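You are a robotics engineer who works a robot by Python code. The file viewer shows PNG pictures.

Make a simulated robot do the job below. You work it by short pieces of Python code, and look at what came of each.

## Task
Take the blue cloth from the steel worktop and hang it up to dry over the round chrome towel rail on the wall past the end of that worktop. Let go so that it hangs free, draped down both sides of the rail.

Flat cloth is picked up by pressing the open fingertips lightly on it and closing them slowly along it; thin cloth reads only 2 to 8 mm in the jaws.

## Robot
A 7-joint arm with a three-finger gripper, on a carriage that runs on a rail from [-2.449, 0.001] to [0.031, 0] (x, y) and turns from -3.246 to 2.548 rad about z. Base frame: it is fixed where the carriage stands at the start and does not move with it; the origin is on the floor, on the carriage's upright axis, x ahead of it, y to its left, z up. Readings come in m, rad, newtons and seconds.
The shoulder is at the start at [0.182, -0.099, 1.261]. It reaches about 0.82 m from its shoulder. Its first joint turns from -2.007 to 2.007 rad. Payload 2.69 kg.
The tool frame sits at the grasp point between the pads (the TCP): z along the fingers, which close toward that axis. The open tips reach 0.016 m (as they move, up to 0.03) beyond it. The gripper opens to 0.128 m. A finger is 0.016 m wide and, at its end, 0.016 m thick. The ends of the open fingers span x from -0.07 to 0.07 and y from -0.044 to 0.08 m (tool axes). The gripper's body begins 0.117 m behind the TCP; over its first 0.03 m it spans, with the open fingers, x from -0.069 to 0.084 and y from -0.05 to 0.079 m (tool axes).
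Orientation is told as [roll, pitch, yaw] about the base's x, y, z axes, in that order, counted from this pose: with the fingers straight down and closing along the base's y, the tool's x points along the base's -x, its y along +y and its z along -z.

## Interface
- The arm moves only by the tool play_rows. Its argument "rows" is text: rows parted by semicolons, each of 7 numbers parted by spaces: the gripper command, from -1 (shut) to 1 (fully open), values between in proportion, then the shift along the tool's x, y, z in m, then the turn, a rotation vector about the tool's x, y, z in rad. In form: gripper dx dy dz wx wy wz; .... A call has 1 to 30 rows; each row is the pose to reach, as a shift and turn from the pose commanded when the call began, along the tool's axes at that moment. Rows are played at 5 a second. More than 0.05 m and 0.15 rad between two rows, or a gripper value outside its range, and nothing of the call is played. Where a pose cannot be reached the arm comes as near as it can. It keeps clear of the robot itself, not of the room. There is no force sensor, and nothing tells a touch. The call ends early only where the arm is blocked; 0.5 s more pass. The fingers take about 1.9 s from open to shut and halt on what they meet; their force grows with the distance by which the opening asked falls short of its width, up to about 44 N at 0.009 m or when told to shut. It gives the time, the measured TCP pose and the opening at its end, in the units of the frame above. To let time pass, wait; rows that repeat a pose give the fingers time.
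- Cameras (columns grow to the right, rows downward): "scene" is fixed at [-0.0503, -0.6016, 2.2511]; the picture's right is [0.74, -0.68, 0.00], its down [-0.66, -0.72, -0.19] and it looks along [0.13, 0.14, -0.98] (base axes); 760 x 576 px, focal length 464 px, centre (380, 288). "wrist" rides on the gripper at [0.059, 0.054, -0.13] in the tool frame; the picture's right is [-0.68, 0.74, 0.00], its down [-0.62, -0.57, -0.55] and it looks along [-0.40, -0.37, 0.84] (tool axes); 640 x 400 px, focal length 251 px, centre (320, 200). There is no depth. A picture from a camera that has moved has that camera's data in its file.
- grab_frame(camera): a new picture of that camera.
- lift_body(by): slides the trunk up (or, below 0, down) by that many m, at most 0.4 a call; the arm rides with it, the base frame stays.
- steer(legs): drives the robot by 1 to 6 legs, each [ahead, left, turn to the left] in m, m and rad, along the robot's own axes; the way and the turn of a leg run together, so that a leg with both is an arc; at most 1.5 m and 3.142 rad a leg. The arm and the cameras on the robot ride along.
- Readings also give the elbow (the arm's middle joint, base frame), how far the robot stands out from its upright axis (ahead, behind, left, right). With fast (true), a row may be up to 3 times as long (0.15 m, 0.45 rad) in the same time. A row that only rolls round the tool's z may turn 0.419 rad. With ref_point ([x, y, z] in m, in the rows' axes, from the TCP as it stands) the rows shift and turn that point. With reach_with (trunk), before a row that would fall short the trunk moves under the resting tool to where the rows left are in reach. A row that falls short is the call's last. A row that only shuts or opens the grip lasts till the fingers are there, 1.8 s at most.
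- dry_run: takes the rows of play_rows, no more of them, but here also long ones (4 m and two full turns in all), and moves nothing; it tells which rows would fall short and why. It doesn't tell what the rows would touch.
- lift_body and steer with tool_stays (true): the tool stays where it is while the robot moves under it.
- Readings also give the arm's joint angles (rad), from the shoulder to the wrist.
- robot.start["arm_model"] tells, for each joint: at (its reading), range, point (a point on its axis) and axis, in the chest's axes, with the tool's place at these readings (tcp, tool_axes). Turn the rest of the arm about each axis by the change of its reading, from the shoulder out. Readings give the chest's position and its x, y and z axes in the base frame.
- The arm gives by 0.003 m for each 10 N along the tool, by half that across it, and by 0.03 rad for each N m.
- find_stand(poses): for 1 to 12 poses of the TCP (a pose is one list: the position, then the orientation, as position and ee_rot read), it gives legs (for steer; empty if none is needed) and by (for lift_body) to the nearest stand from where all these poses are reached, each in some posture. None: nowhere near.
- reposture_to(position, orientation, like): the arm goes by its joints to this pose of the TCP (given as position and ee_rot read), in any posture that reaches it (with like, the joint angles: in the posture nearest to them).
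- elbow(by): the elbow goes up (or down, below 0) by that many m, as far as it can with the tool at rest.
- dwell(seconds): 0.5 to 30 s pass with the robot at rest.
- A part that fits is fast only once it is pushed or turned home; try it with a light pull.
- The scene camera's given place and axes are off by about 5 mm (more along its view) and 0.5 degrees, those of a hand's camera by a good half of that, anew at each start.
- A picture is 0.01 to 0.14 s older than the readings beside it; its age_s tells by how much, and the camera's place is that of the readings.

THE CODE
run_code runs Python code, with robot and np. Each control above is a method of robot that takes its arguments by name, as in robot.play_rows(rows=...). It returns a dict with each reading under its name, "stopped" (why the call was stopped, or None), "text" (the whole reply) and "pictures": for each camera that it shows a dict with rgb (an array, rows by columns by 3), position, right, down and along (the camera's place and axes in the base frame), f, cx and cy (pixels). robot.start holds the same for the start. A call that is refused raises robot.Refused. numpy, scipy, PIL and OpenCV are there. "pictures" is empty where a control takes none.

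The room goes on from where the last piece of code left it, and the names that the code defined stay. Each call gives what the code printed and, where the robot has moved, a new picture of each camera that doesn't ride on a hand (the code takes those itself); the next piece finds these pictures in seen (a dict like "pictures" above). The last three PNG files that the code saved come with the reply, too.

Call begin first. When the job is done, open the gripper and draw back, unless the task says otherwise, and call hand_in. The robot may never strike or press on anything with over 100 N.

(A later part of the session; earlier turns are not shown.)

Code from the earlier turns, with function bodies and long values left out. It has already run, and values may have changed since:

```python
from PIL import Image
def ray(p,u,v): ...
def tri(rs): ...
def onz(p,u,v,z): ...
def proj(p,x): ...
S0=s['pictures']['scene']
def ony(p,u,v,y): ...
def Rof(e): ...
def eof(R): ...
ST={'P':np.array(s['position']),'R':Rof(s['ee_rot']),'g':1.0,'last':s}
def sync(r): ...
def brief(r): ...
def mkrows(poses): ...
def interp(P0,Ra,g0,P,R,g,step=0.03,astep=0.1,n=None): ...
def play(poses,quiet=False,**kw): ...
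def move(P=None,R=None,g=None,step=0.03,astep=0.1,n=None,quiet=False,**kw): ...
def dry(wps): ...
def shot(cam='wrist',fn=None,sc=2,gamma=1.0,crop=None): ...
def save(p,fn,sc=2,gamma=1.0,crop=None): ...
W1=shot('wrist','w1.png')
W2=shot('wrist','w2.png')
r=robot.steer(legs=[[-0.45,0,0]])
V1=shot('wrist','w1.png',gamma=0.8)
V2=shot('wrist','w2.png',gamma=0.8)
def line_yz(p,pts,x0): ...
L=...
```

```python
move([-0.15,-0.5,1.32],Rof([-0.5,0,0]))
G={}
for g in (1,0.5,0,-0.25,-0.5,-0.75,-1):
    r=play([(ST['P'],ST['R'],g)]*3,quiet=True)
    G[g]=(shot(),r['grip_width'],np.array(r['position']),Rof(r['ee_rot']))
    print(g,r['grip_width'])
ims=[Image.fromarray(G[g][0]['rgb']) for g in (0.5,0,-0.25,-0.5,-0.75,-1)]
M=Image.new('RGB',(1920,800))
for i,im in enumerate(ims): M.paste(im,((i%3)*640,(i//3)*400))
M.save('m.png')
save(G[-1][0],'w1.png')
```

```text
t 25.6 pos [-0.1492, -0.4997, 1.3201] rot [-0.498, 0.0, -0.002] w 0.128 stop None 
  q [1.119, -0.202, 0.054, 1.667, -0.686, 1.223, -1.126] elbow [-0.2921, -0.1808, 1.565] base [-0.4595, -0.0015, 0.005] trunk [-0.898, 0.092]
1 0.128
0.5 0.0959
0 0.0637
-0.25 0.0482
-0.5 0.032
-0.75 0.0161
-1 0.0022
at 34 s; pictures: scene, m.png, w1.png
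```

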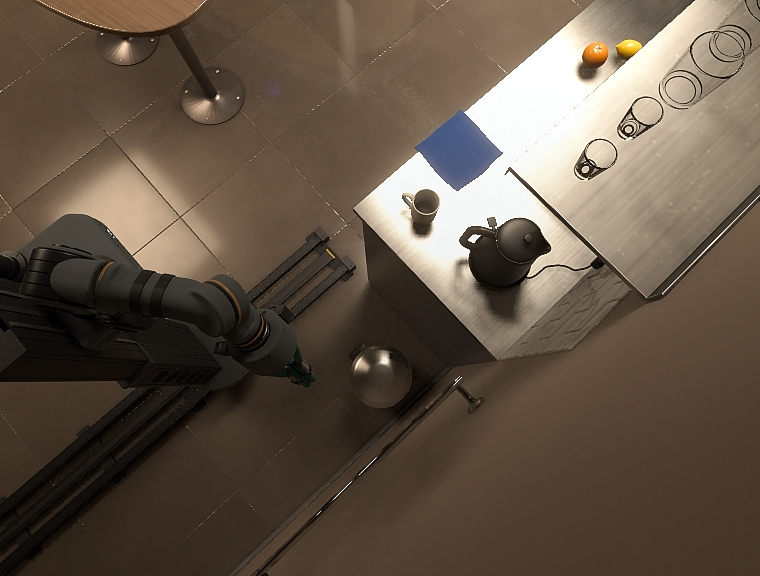

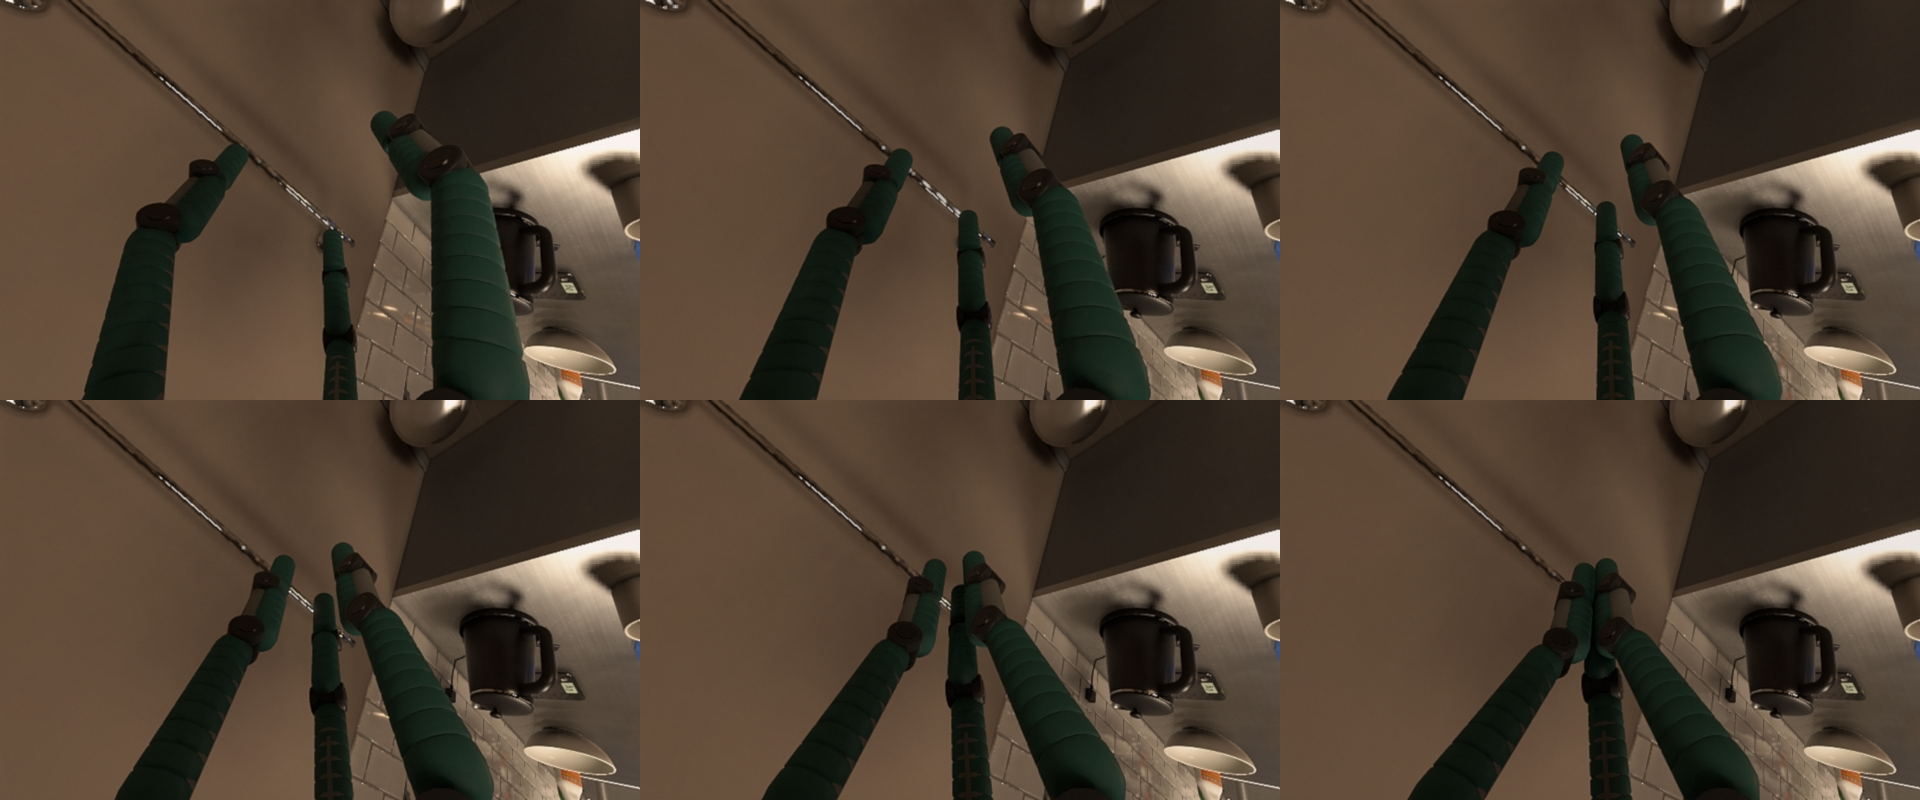

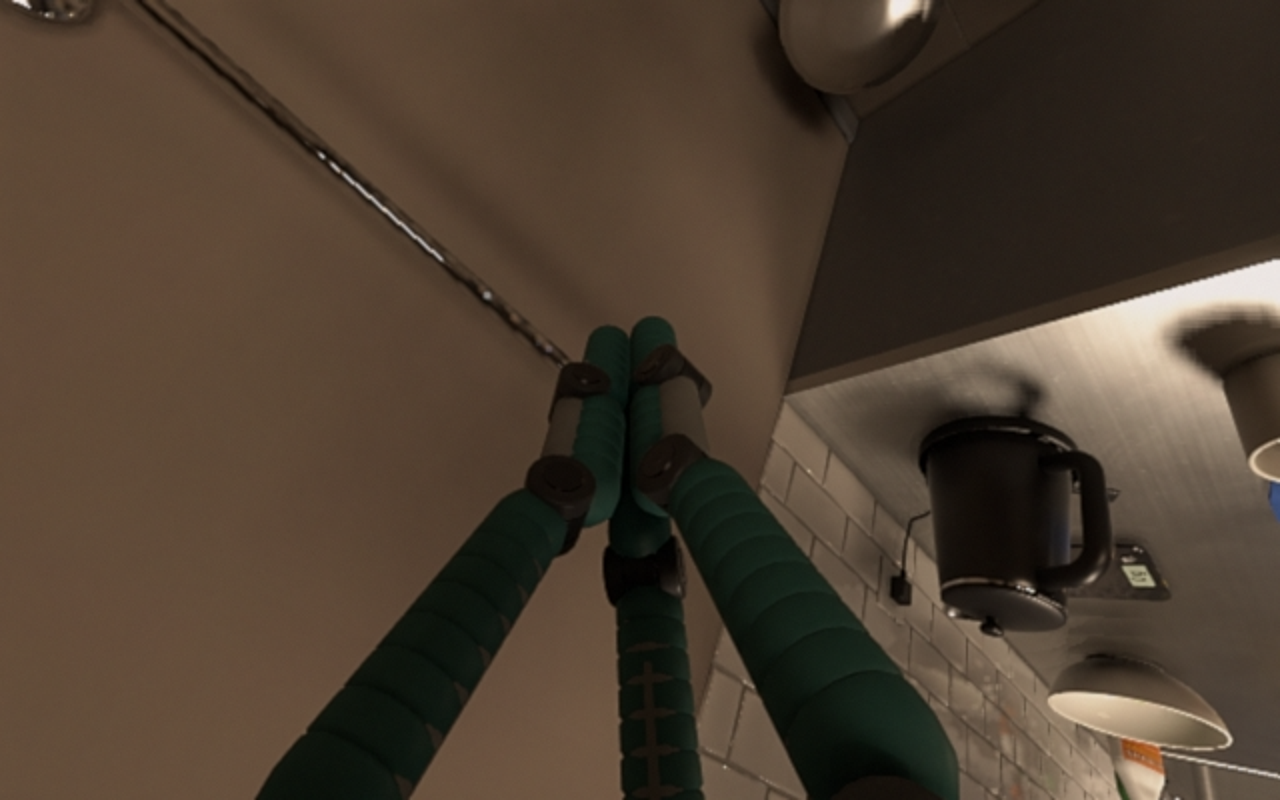

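```python
tips={1:[(412,110),(205,155)],0.5:[(384,124),(238,155)],0:[(362,139),(261,160)],-0.25:[(352,146),(272,163)],-0.5:[(342,153),(283,166)],-0.75:[(333,161),(294,169)],-1:[(326,169),(303,173)]}
for g,(a,b) in tips.items():
    p,wd,P,R=G[g];out=[]
    for uv,n,e in ((a,np.array([1,0,0.]),np.array([0,1.,0])),(b,np.array([.5,.866,0]),np.array([.866,-.5,0]))):
        o,d=ray(p,*uv);o=R.T@(o-P);d=R.T@d
        x=o-d*(n@o)/(n@d)
        # also with the known radius
        c=e*(wd/2+0.008);t=np.linalg.lstsq(np.c_[d,-np.array([0,0,1.])],c-o,rcond=None)[0]
        out.append((round(x@e,4),round(x[2]+0.008,4),round(t[1]+0.008,4)))
    print(g,wd,out)
move([-0.03,-0.25,1.32],Rof([0,0,0]),g=0.0)
r=robot.steer(legs=[[0.45,0,0]]);sync(r);brief(r)
```

```text
1 0.128 [(np.float64(0.0692), np.float64(0.0233), np.float64(0.0248)), (np.float64(0.0721), np.float64(0.0199), np.float64(0.0198))]
0.5 0.0959 [(np.float64(0.0532), np.float64(0.03), np.float64(0.0298)), (np.float64(0.055), np.float64(0.0289), np.float64(0.0296))]
0 0.0637 [(np.float64(0.0373), np.float64(0.0369), np.float64(0.035)), (np.float64(0.0405), np.float64(0.0333), np.float64(0.0331))]
-0.25 0.0482 [(np.float64(0.0293), np.float64(0.0385), np.float64(0.0358)), (np.float64(0.0332), np.float64(0.0333), np.float64(0.033))]
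-0.5 0.032 [(np.float64(0.0209), np.float64(0.0403), np.float64(0.0366)), (np.float64(0.0257), np.float64(0.0333), np.float64(0.0333))]
-0.75 0.0161 [(np.float64(0.0127), np.float64(0.0395), np.float64(0.0352)), (np.float64(0.0181), np.float64(0.0335), np.float64(0.0338))]
-1 0.0022 [(np.float64(0.0061), np.float64(0.0361), np.float64(0.0322)), (np.float64(0.0116), np.float64(0.0313), np.float64(0.0321))]
t 36.9 pos [-0.03, -0.2482, 1.3206] rot [-0.002, 0.002, -0.003] w 0.064 stop None 
  q [0.81, -0.318, 0.077, 1.492, -0.621, 1.915, -1.098] elbow [-0.2343, -0.1396, 1.5655] base [-0.4595, -0.0015, 0.005] trunk [-0.898, 0.092]
t 40.0 pos [0.4259, -0.249, 1.3193] rot [-0.002, 0.002, -0.005] w 0.064 stop None 
  q [0.81, -0.318, 0.077, 1.492, -0.62, 1.915, -1.1] elbow [0.2174, -0.1409, 1.5657] base [-0.0011, 0.0029, 0.008] trunk [-0.898, 0.092]
at 40 s; pictures: scene
```

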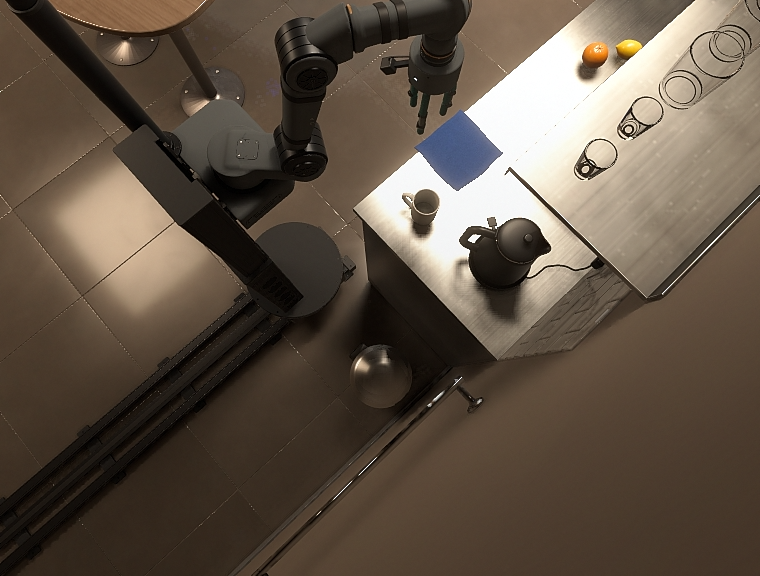

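```python
move([0.56,-0.28,1.12],Rof([0,0,0]),g=-0.3)
move([0.605,-0.335,0.975],Rof([0,0,-0.03]),step=0.02)
W4=shot('wrist','w1.png')
import cv2
def bluemask(p):
    a=p['rgb'].astype(int)
    return ((a[...,2]>a[...,0]+15)&(a[...,2]>a[...,1]+8)).astype(np.uint8)
for p in (W1,W2,W4):
    m=bluemask(p);c=max(cv2.findContours(m,cv2.RETR_EXTERNAL,cv2.CHAIN_APPROX_NONE)[0],key=len)[:,0]
    X=np.array([onz(p,u+.5,v+.5,0.913) for u,v in c])
    print([ (round(x0,2),round(X[abs(X[:,0]-x0)<0.005][:,1].min(),4)) for x0 in np.arange(0.53,0.70,0.02) if (abs(X[:,0]-x0)<0.005).any()])
```

```text
t 42.4 pos [0.557, -0.2774, 1.1192] rot [-0.003, -0.003, 0.003] w 0.0446 stop None 
  q [0.703, -0.258, 0.639, 1.482, -0.326, 1.194, -0.771] elbow [0.3635, -0.1827, 1.4898] base [-0.0009, 0.0029, 0.008] trunk [-0.898, 0.092]
t 44.7 pos [0.6025, -0.3331, 0.9753] rot [0.0, 0.003, -0.028] w 0.0446 stop None 
  q [0.674, -0.154, 1.143, 1.079, -0.293, 1.082, -0.778] elbow [0.4215, -0.2316, 1.3686] base [-0.0008, 0.0029, 0.008] trunk [-0.898, 0.092]
[(np.float64(0.53), np.float64(-0.3574)), (np.float64(0.55), np.float64(-0.3605)), (np.float64(0.57), np.float64(-0.3653)), (np.float64(0.59), np.float64(-0.3662)), (np.float64(0.61), np.float64(-0.3663)), (np.float64(0.63), np.float64(-0.3654)), (np.float64(0.65), np.float64(-0.3634)), (np.float64(0.67), np.float64(-0.3616)), (np.float64(0.69), np.float64(-0.3617))]
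[(np.float64(0.53), np.float64(-0.3408)), (np.float64(0.55), np.float64(-0.3595)), (np.float64(0.57), np.float64(-0.3646)), (np.float64(0.59), np.float64(-0.3652)), (np.float64(0.61), np.float64(-0.3652)), (np.float64(0.63), np.float64(-0.3646)), (np.float64(0.65), np.float64(-0.3624)), (np.float64(0.67), np.float64(-0.3611)), (np.float64(0.69), np.float64(-0.3604))]
[(np.float64(0.53), np.float64(-0.3589)), (np.float64(0.55), np.float64(-0.3622)), (np.float64(0.57), np.float64(-0.3655)), (np.float64(0.59), np.float64(-0.366)), (np.float64(0.61), np.float64(-0.3671)), (np.float64(0.63), np.float64(-0.3659)), (np.float64(0.65), np.float64(-0.3628)), (np.float64(0.67), np.float64(-0.3629)), (np.float64(0.69), np.float64(-0.3624))]
at 45 s; pictures: scene, w1.png
```

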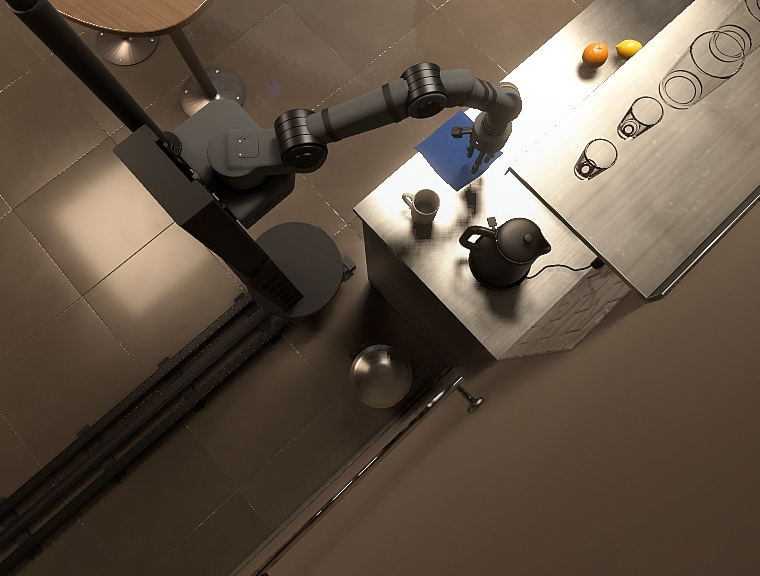

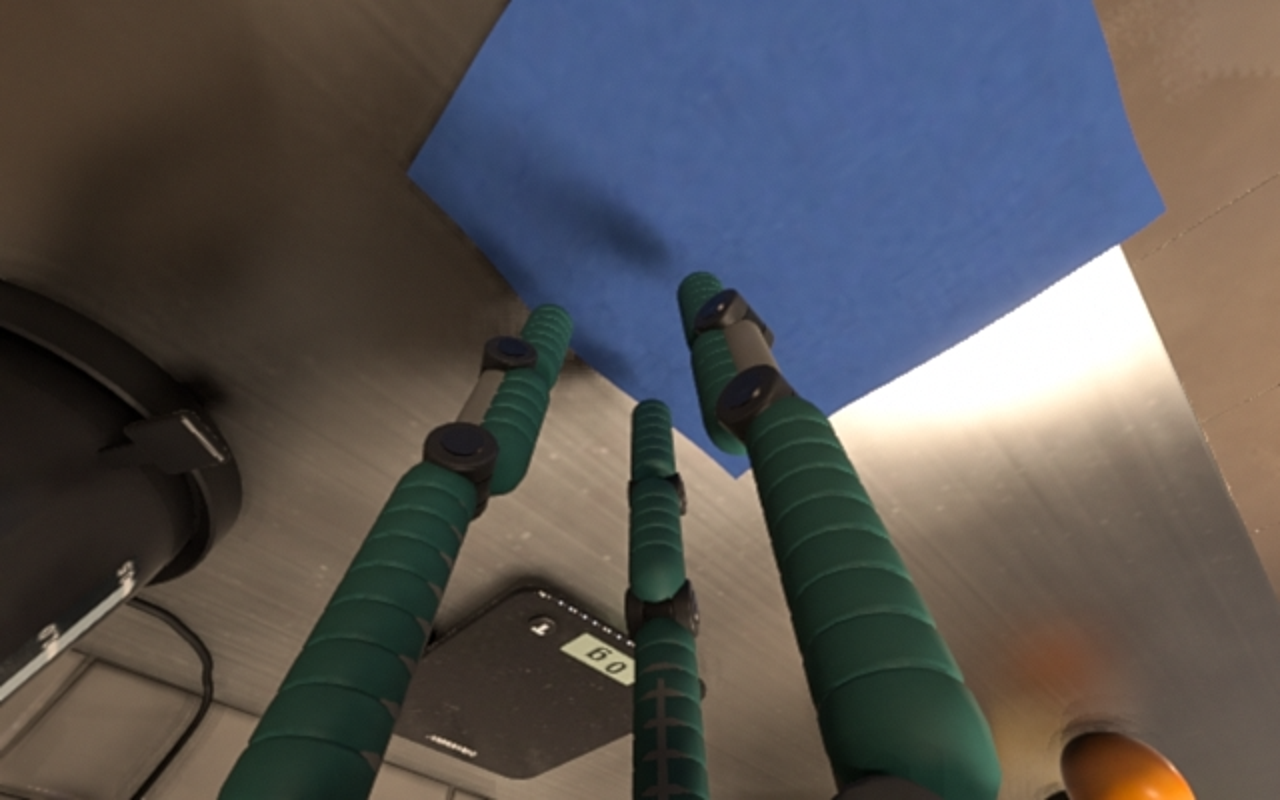

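```python
for z in (0.955,0.950,0.947,0.944,0.942,0.940):
    r=move([0.607,-0.340,z],n=2,quiet=True)
    print(z,r['position'],r['ee_rot'],r['grip_width'])
W5=shot('wrist','w1.png',sc=4,crop=(180,60,480,300))
```

```text
0.955 [0.6058, -0.339, 0.9555] [0.0, 0.001, -0.028] 0.0446
0.95 [0.6055, -0.3394, 0.9506] [-0.001, 0.0, -0.026] 0.0446
0.947 [0.6051, -0.3391, 0.9477] [0.001, 0.002, -0.026] 0.0446
0.944 [0.6056, -0.3388, 0.9445] [-0.001, 0.002, -0.026] 0.0446
0.942 [0.6059, -0.3382, 0.9433] [-0.001, 0.0, -0.026] 0.0446
0.94 [0.6064, -0.3394, 0.9433] [-0.001, -0.002, -0.026] 0.0446
at 49 s; pictures: scene, w1.png
```

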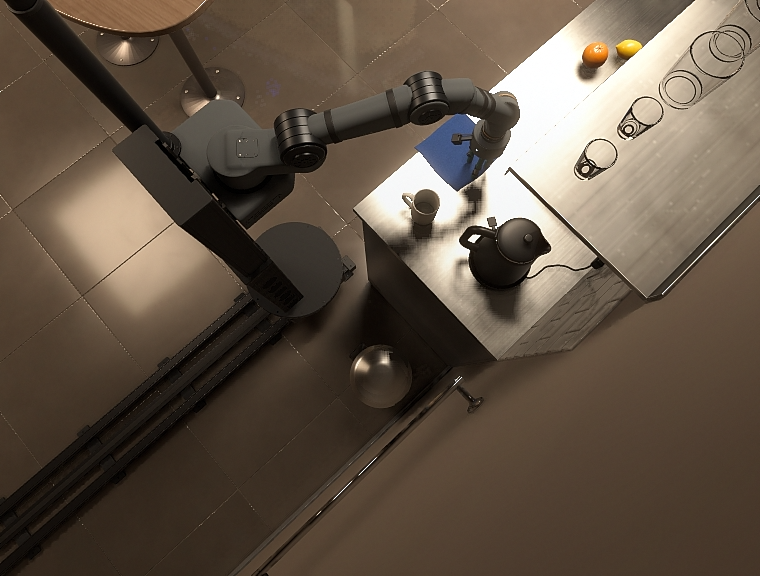

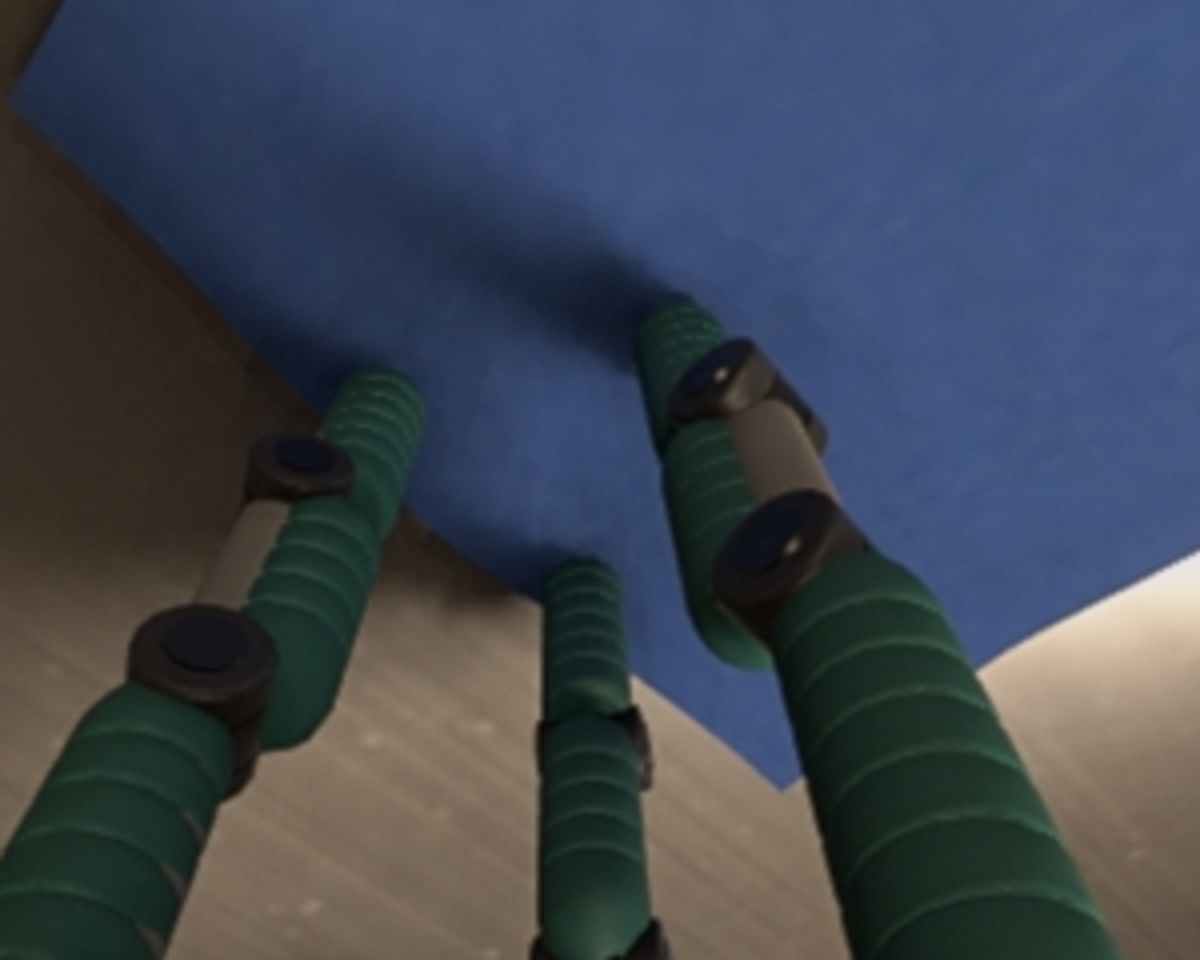

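```python
r=move([0.607,-0.340,0.9405],g=-0.65,n=10)
A=shot('wrist','w1.png',sc=3,crop=(150,30,510,330))
r=move([0.607,-0.340,0.9405],g=-1,n=10)
r=play([(ST['P'],ST['R'],-1)]*3)
B=shot('wrist','w2.png',sc=3,crop=(150,30,510,330))
```

```text
t 94.2 pos [0.6057, -0.3394, 0.9419] rot [0.004, -0.001, -0.034] w 0.0204 stop None 
  q [0.667, -0.134, 1.243, 1.0, -0.276, 1.051, -0.777] elbow [0.4297, -0.238, 1.3395] base [-0.0008, 0.0029, 0.008] trunk [-0.898, 0.092]
t 107.0 pos [0.6058, -0.3393, 0.9416] rot [0.001, 0.004, -0.035] w 0.0084 stop None 
  q [0.663, -0.133, 1.246, 0.993, -0.286, 1.058, -0.775] elbow [0.4308, -0.2391, 1.3396] base [-0.0008, 0.0029, 0.008] trunk [-0.898, 0.092]
t 107.7 pos [0.6058, -0.3393, 0.9416] rot [0.001, 0.002, -0.035] w 0.0084 stop None 
  q [0.663, -0.133, 1.246, 0.993, -0.286, 1.058, -0.775] elbow [0.4308, -0.2391, 1.3396] base [-0.0008, 0.0029, 0.008] trunk [-0.898, 0.092]
at 108 s; pictures: scene, w1.png, w2.png
```

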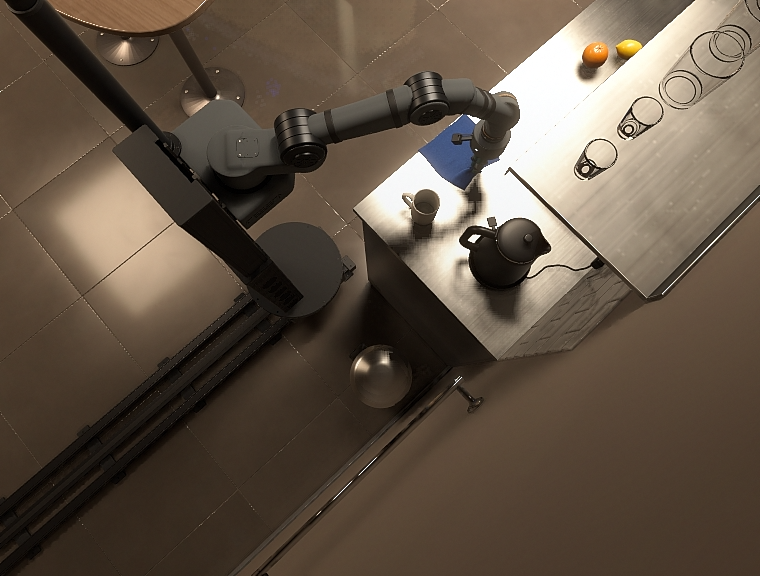

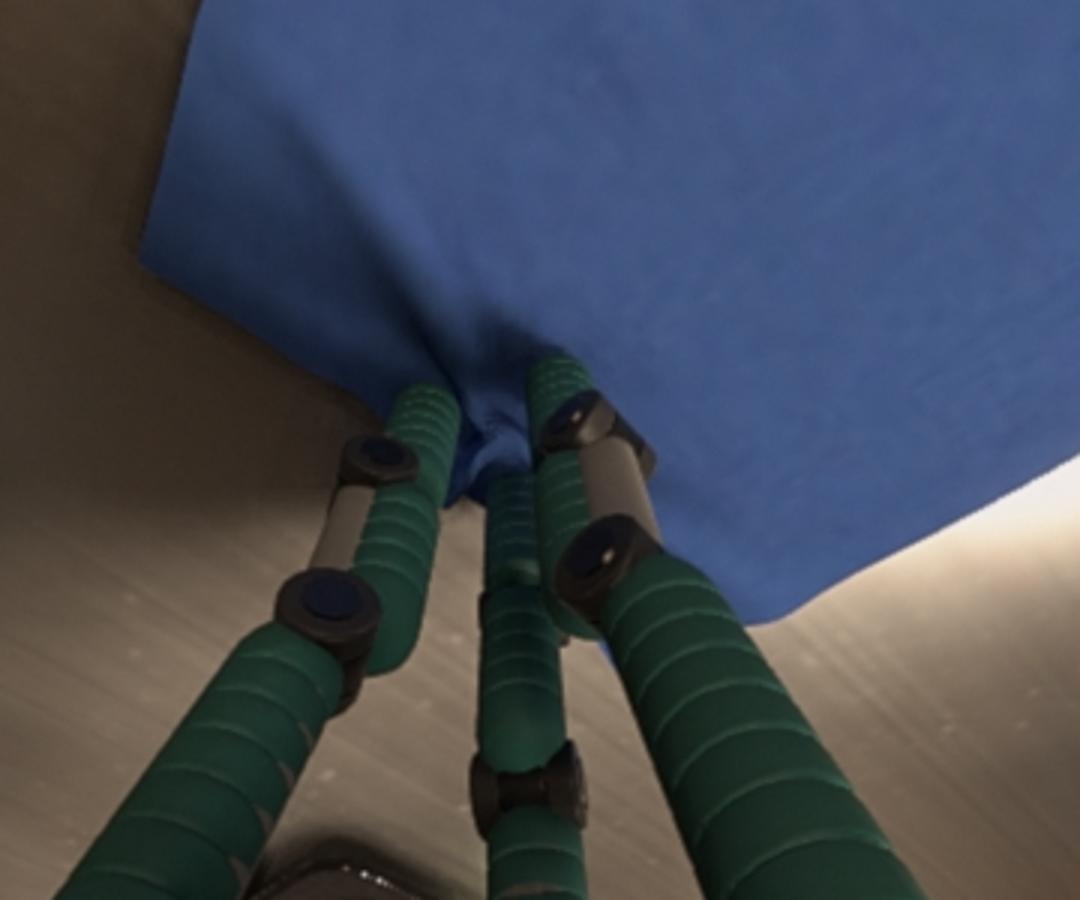

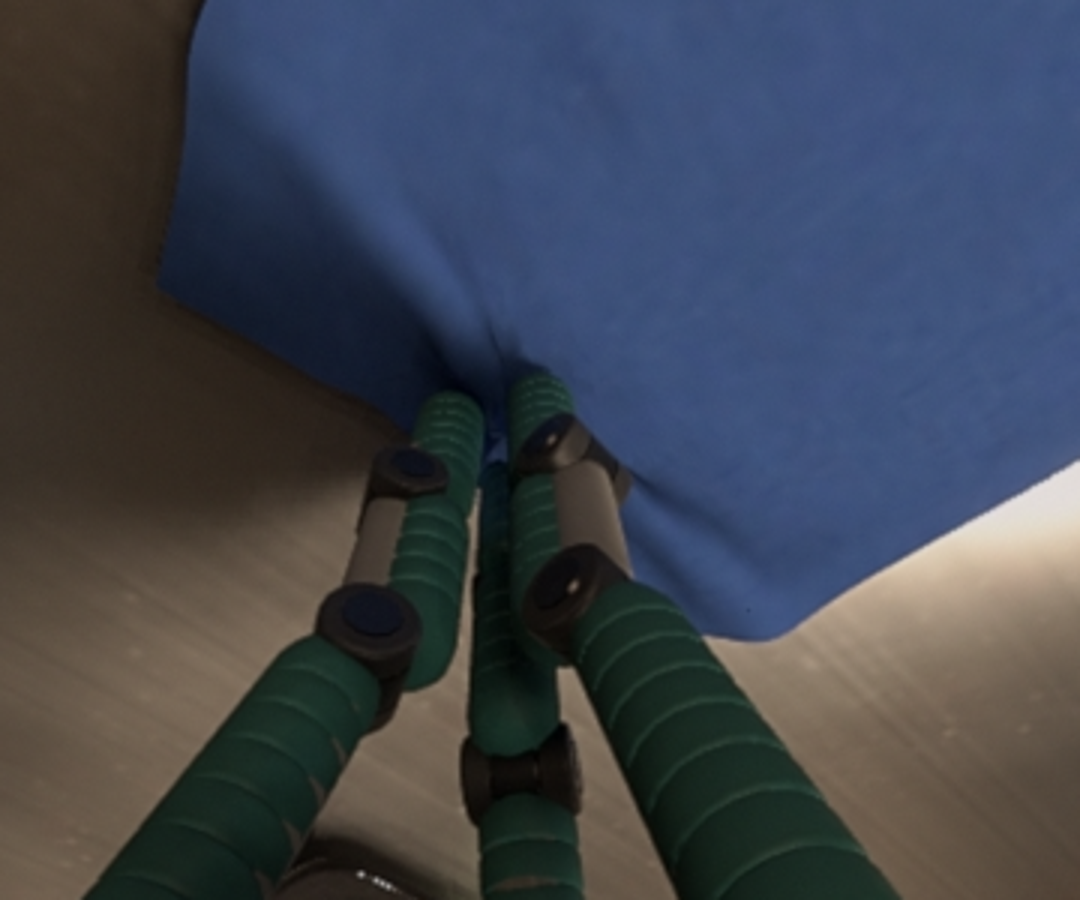

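```python
r=move([0.607,-0.33,0.99],step=0.008)
A=shot('wrist','w1.png')
r=move([0.607,-0.26,1.15],step=0.015)
B=shot('wrist','w2.png')
```

```text
t 109.6 pos [0.6054, -0.3299, 0.9903] rot [0.001, 0.004, -0.035] w 0.0084 stop None 
  q [0.66, -0.147, 1.11, 1.084, -0.304, 1.114, -0.777] elbow [0.423, -0.2272, 1.378] base [-0.0008, 0.0029, 0.008] trunk [-0.898, 0.092]
t 112.6 pos [0.6056, -0.2591, 1.151] rot [0.001, 0.004, -0.035] w 0.0084 stop None 
  q [0.583, -0.178, 0.731, 1.159, -0.433, 1.491, -0.798] elbow [0.3911, -0.1705, 1.4709] base [-0.0008, 0.0029, 0.008] trunk [-0.898, 0.092]
at 113 s; pictures: scene, w1.png, w2.png
```

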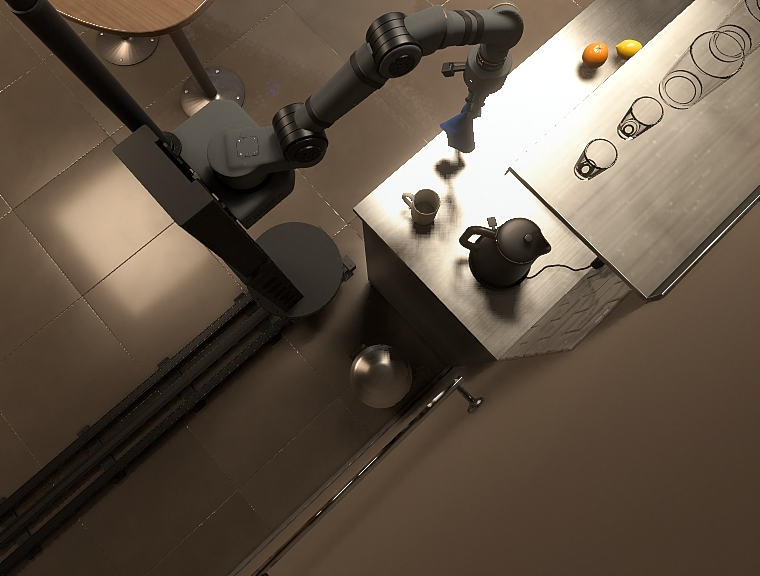

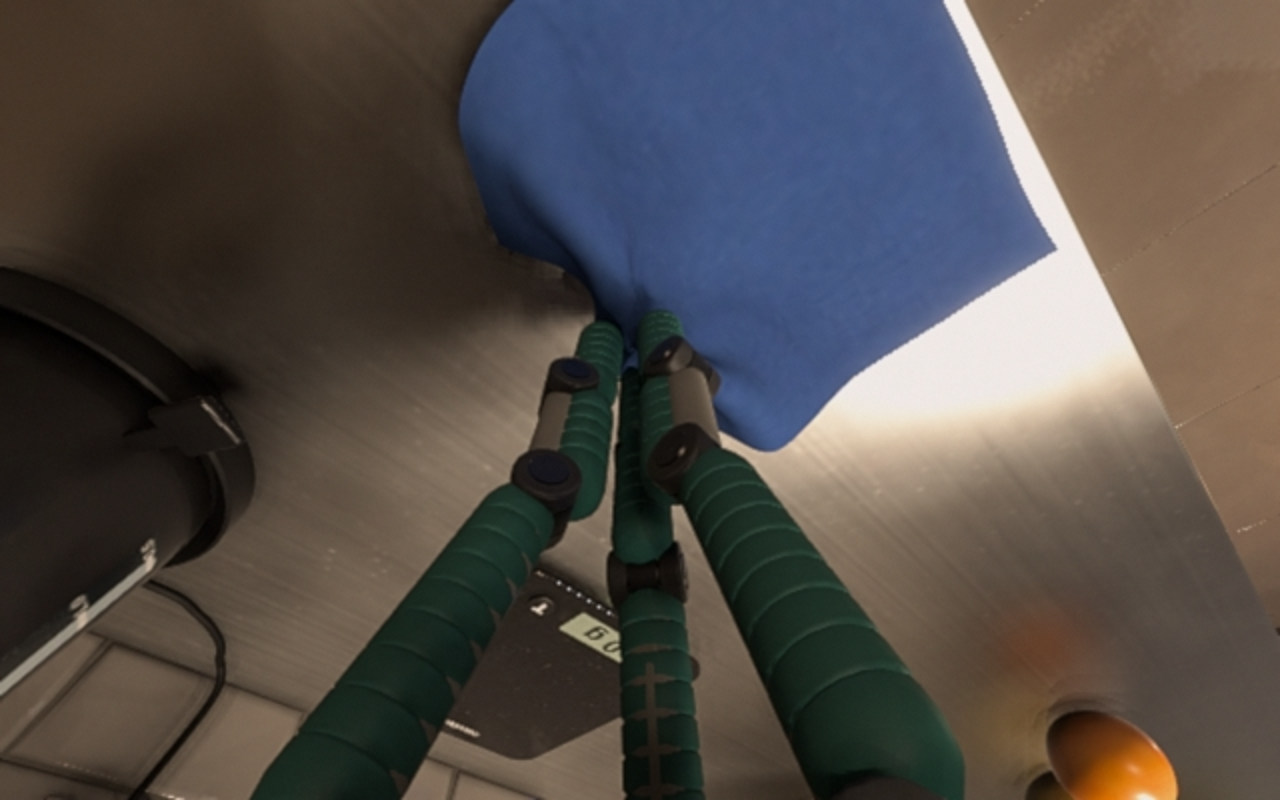

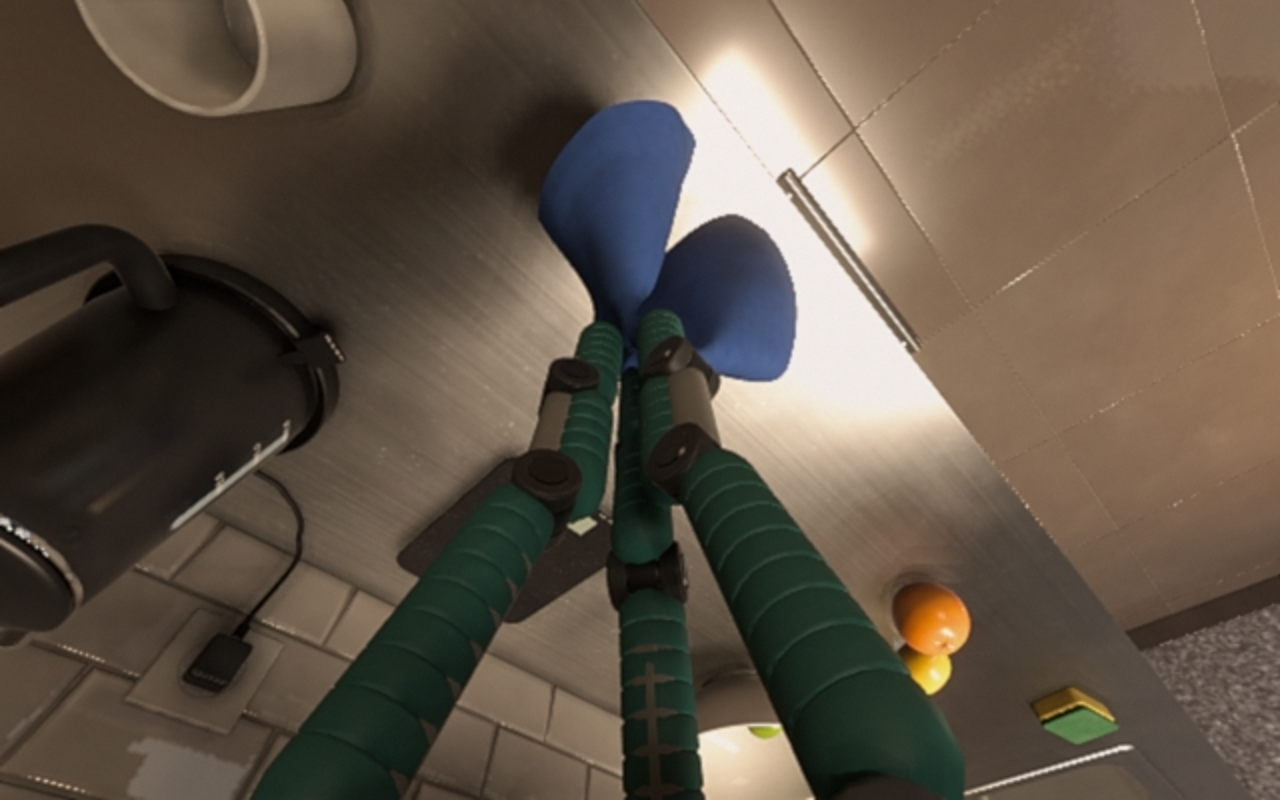

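```python
save(seen['scene'],'s0.png',sc=6,gamma=0.7,crop=(400,60,530,190))
r=move([0.56,-0.28,1.22],Rof([-0.8,0,0]),step=0.015,astep=0.06)
B=shot('wrist','w2.png')
C=shot('scene','s1.png',sc=6,gamma=0.7,crop=(400,50,530,180))
```

```text
t 119.0 pos [0.558, -0.2793, 1.2208] rot [-0.797, 0.004, -0.004] w 0.0076 stop None 
  q [0.452, -0.412, 0.422, 1.796, -1.29, 1.318, 0.106] elbow [0.3535, -0.0717, 1.5263] base [-0.0008, 0.0029, 0.008] trunk [-0.898, 0.092]
at 120 s; pictures: scene, s0.png, w2.png, s1.png
```

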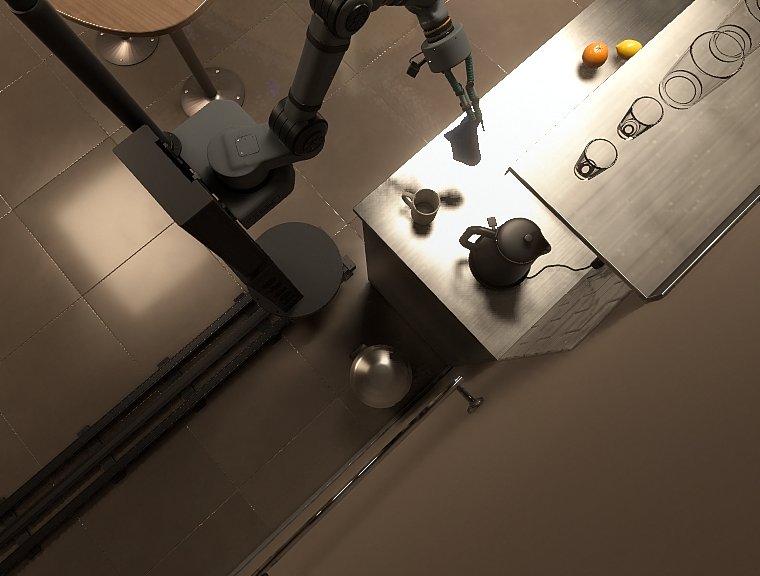

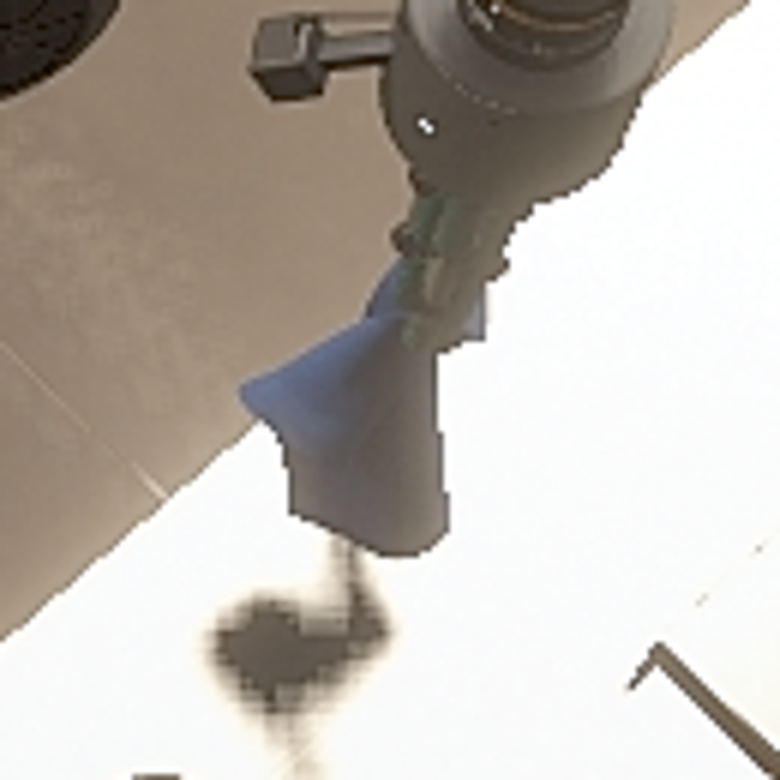

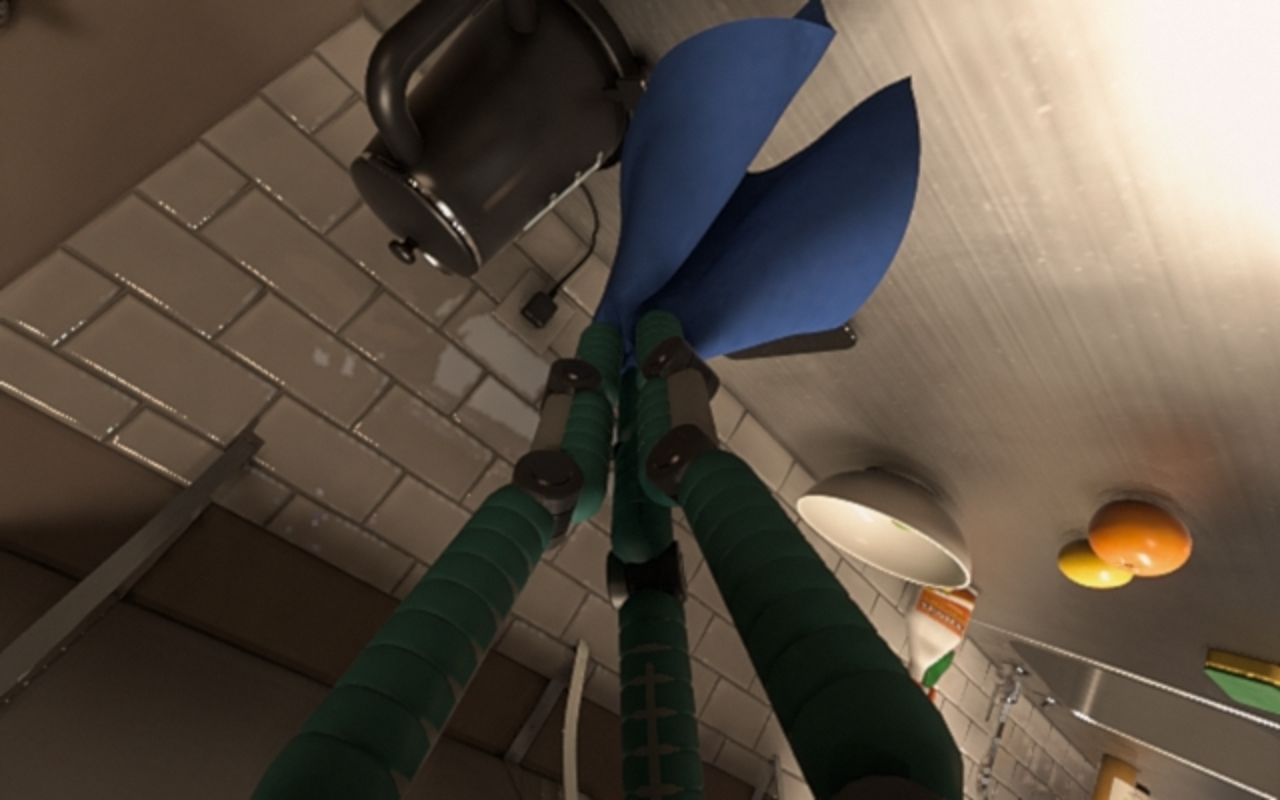

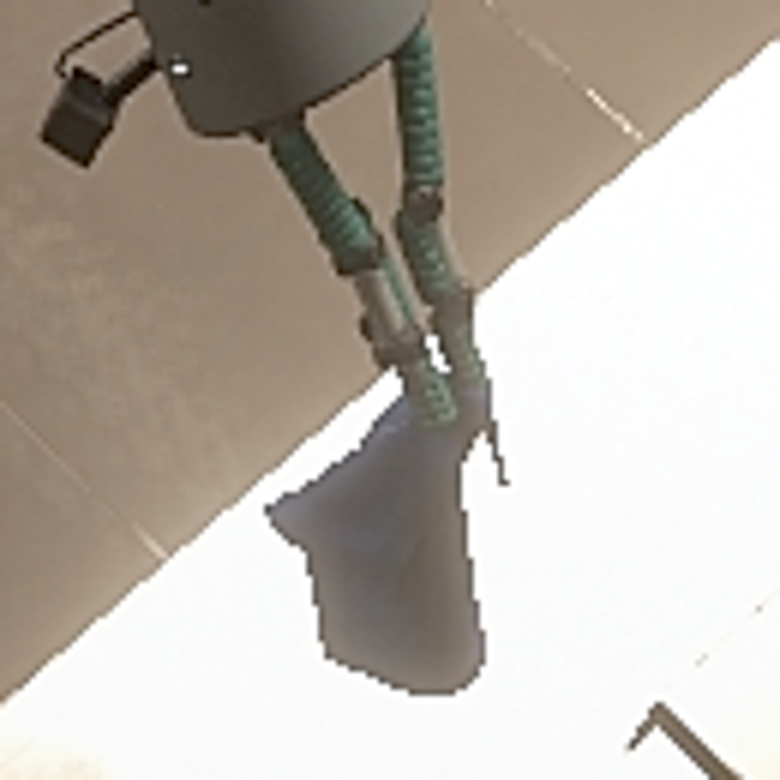

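```python
r=move([0.50,-0.30,1.36],Rof([-0.7,0,0]),step=0.02,astep=0.06)
r=robot.steer(legs=[[-0.6,0,0]]);sync(r);brief(r)
r=move([-0.22,-0.56,1.40],Rof([-0.7,0,0]),step=0.02,astep=0.06)
robot.dwell(seconds=1)
B=shot('wrist','w2.png',gamma=0.8)
C=shot('scene')
u,v=proj(C,ST['P']+[0,-0.02,-0.08]).astype(int)
save(C,'s1.png',sc=6,gamma=0.55,crop=(u-80,v-80,u+80,v+80))
```

```text
t 123.6 pos [0.4981, -0.2991, 1.36] rot [-0.703, 0.002, 0.005] w 0.0076 stop None 
  q [0.468, -0.297, 0.105, 1.566, -1.208, 1.663, -0.567] elbow [0.2627, -0.0774, 1.5642] base [-0.0008, 0.0029, 0.008] trunk [-0.898, 0.092]
t 127.2 pos [-0.1102, -0.303, 1.3596] rot [-0.696, 0.003, -0.006] w 0.0076 stop None 
  q [0.469, -0.297, 0.105, 1.559, -1.201, 1.665, -0.572] elbow [-0.3431, -0.0838, 1.5632] base [-0.6062, -0.0022, -0.003] trunk [-0.897, 0.093]
t 131.4 pos [-0.2206, -0.5617, 1.4021] rot [-0.7, -0.004, 0.001] w 0.0076 stop None 
  q [0.932, -0.103, 0.311, 1.098, -0.89, 1.44, -1.196] elbow [-0.3717, -0.213, 1.5427] base [-0.6067, -0.0022, -0.003] trunk [-0.897, 0.093]
at 133 s; pictures: scene, w2.png, s1.png
```

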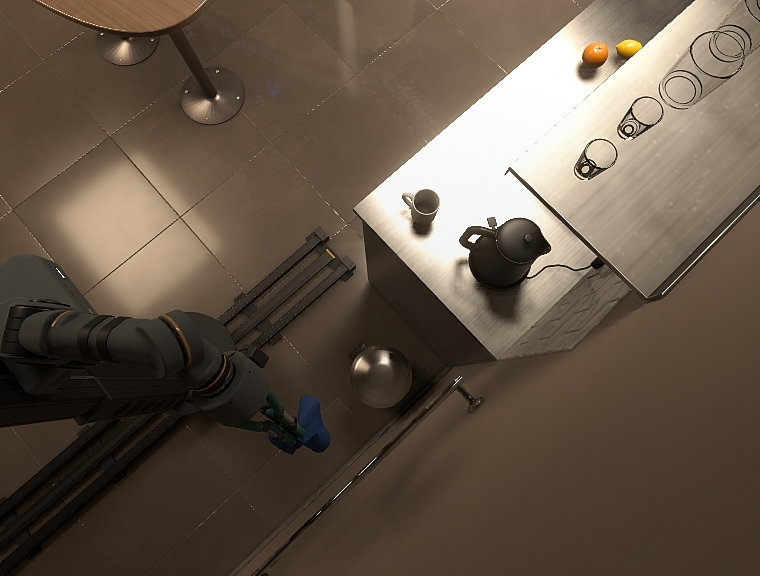

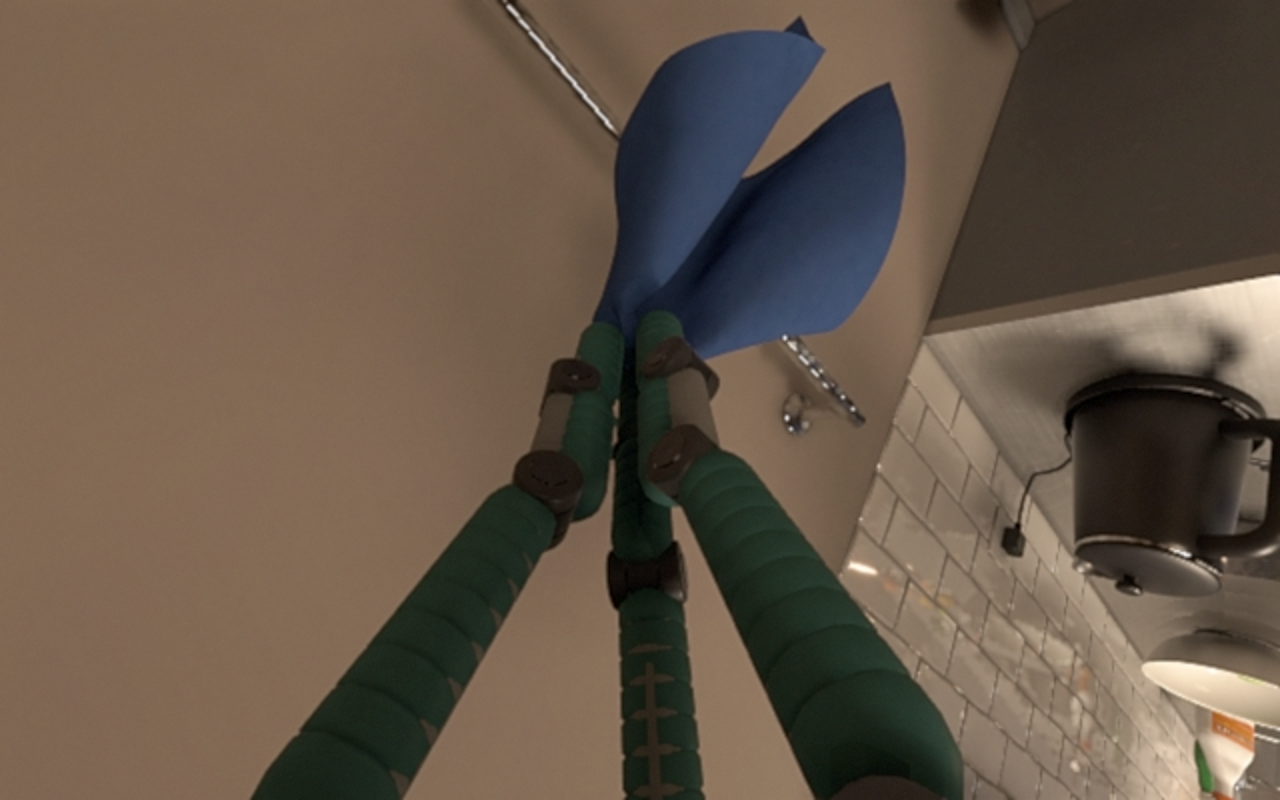

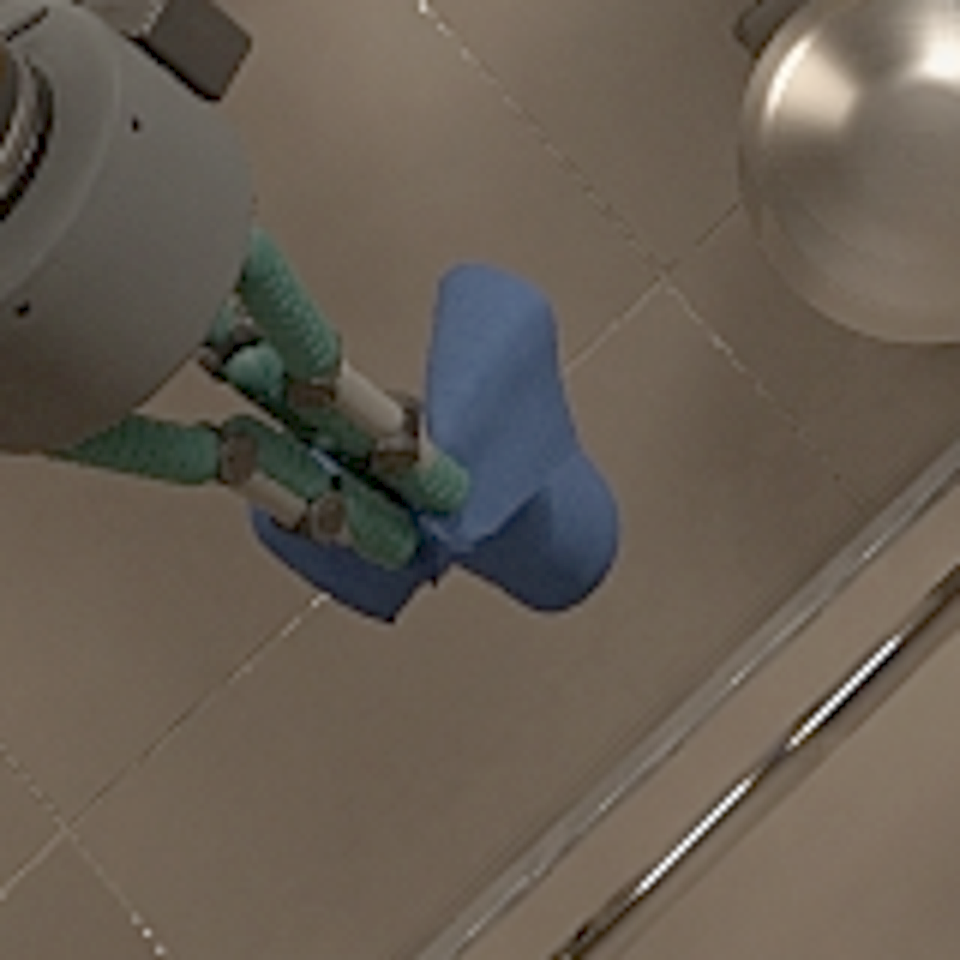

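```python
def look(tag='',gam=0.55):
    B=shot('wrist');C=shot('scene')
    u,v=proj(C,ST['P']+[0,-0.0,-0.08]).astype(int)
    a=Image.fromarray((255*(B['rgb']/255.)**0.75).astype(np.uint8)).crop((120,0,600,330)).resize((1120,770),Image.BICUBIC)
    b=Image.fromarray((255*(C['rgb']/255.)**gam).astype(np.uint8)).crop((u-70,v-70,u+70,v+70)).resize((770,770),Image.BICUBIC)
    M=Image.new('RGB',(1890,770));M.paste(a,(0,0));M.paste(b,(1120,0));M.save('l%s.png'%tag)
    return B,C
r=move([-0.22,-0.70,1.415],step=0.015)
look('1')
r=move([-0.22,-0.73,1.415],step=0.008)
look('2')
r=move([-0.22,-0.752,1.415],step=0.006)
B,C=look('3')
```

```text
!! time_s: 136.3
position: [-0.2197, -0.6312, 1.408]
ee_rot: [-0.702, -0.004, 0.001]
grip_width: 0.0076
joint angles: [0.923, 0.024, 0.768, 0.216, -0.983, 1.887, -1.667]
elbow: [-0.3207, -0.3098, 1.4645]
out of reach, approached as far as the arm can: row 6 (row 6: the arm is stretched; short by 0.014 m and 0.0 rad)
joints allow a turn about the tool's z of: [4.712, -1.396]
trunk travel left (down, up): [-0.897, 0.093]
robot x, y, heading: [-0.6067, -0.0022, -0.003]
stands out: [0.847, 2.053, 0.228, 0.661]
chest position: [-0.6068, 0.0006, 1.2792]
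chest axes: [[1.0, -0.0035, 0.0004], [0.0035, 1.0, -0.0004], [-0.0004, 0.0004, 1.0]]
!! time_s: 137.6
position: [-0.2227, -0.6368, 1.4042]
ee_rot: [-0.705, -0.011, -0.003]
grip_width: 0.0076
joint angles: [0.937, 0.017, 0.73, 0.316, -0.939, 1.799, -1.604]
elbow: [-0.3296, -0.3051, 1.4737]
out of reach, approached as far as the arm can: row 2 (row 2: the arm is stretched; short by 0.009 m and 0.0 rad)
joints allow a turn about the tool's z of: [4.712, -1.396]
trunk travel left (down, up): [-0.897, 0.093]
robot x, y, heading: [-0.6067, -0.0022, -0.003]
stands out: [0.847, 2.053, 0.228, 0.667]
chest position: [-0.608, 0.0, 1.2816]
chest axes: [[1.0, -0.0035, 0.0005], [0.0035, 1.0, 0.0001], [-0.0005, -0.0001, 1.0]]
!! time_s: 139.0
position: [-0.2209, -0.6392, 1.4043]
ee_rot: [-0.709, -0.01, -0.001]
grip_width: 0.0076
joint angles: [0.97, -0.03, 0.726, 0.333, -0.942, 1.785, -1.581]
elbow: [-0.3306, -0.3038, 1.4716]
out of reach, approached as far as the arm can: row 1 (row 1: the arm is stretched; short by 0.005 m and 0.0 rad)
joints allow a turn about the tool's z of: [4.712, -1.396]
trunk travel left (down, up): [-0.897, 0.093]
robot x, y, heading: [-0.6067, -0.0022, -0.003]
stands out: [0.847, 2.053, 0.227, 0.668]
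chest position: [-0.6072, -0.0005, 1.2813]
chest axes: [[1.0, -0.0035, 0.0003], [0.0035, 1.0, 0.0002], [-0.0003, -0.0002, 1.0]]
at 139 s; pictures: scene, l1.png, l2.png, l3.png
```

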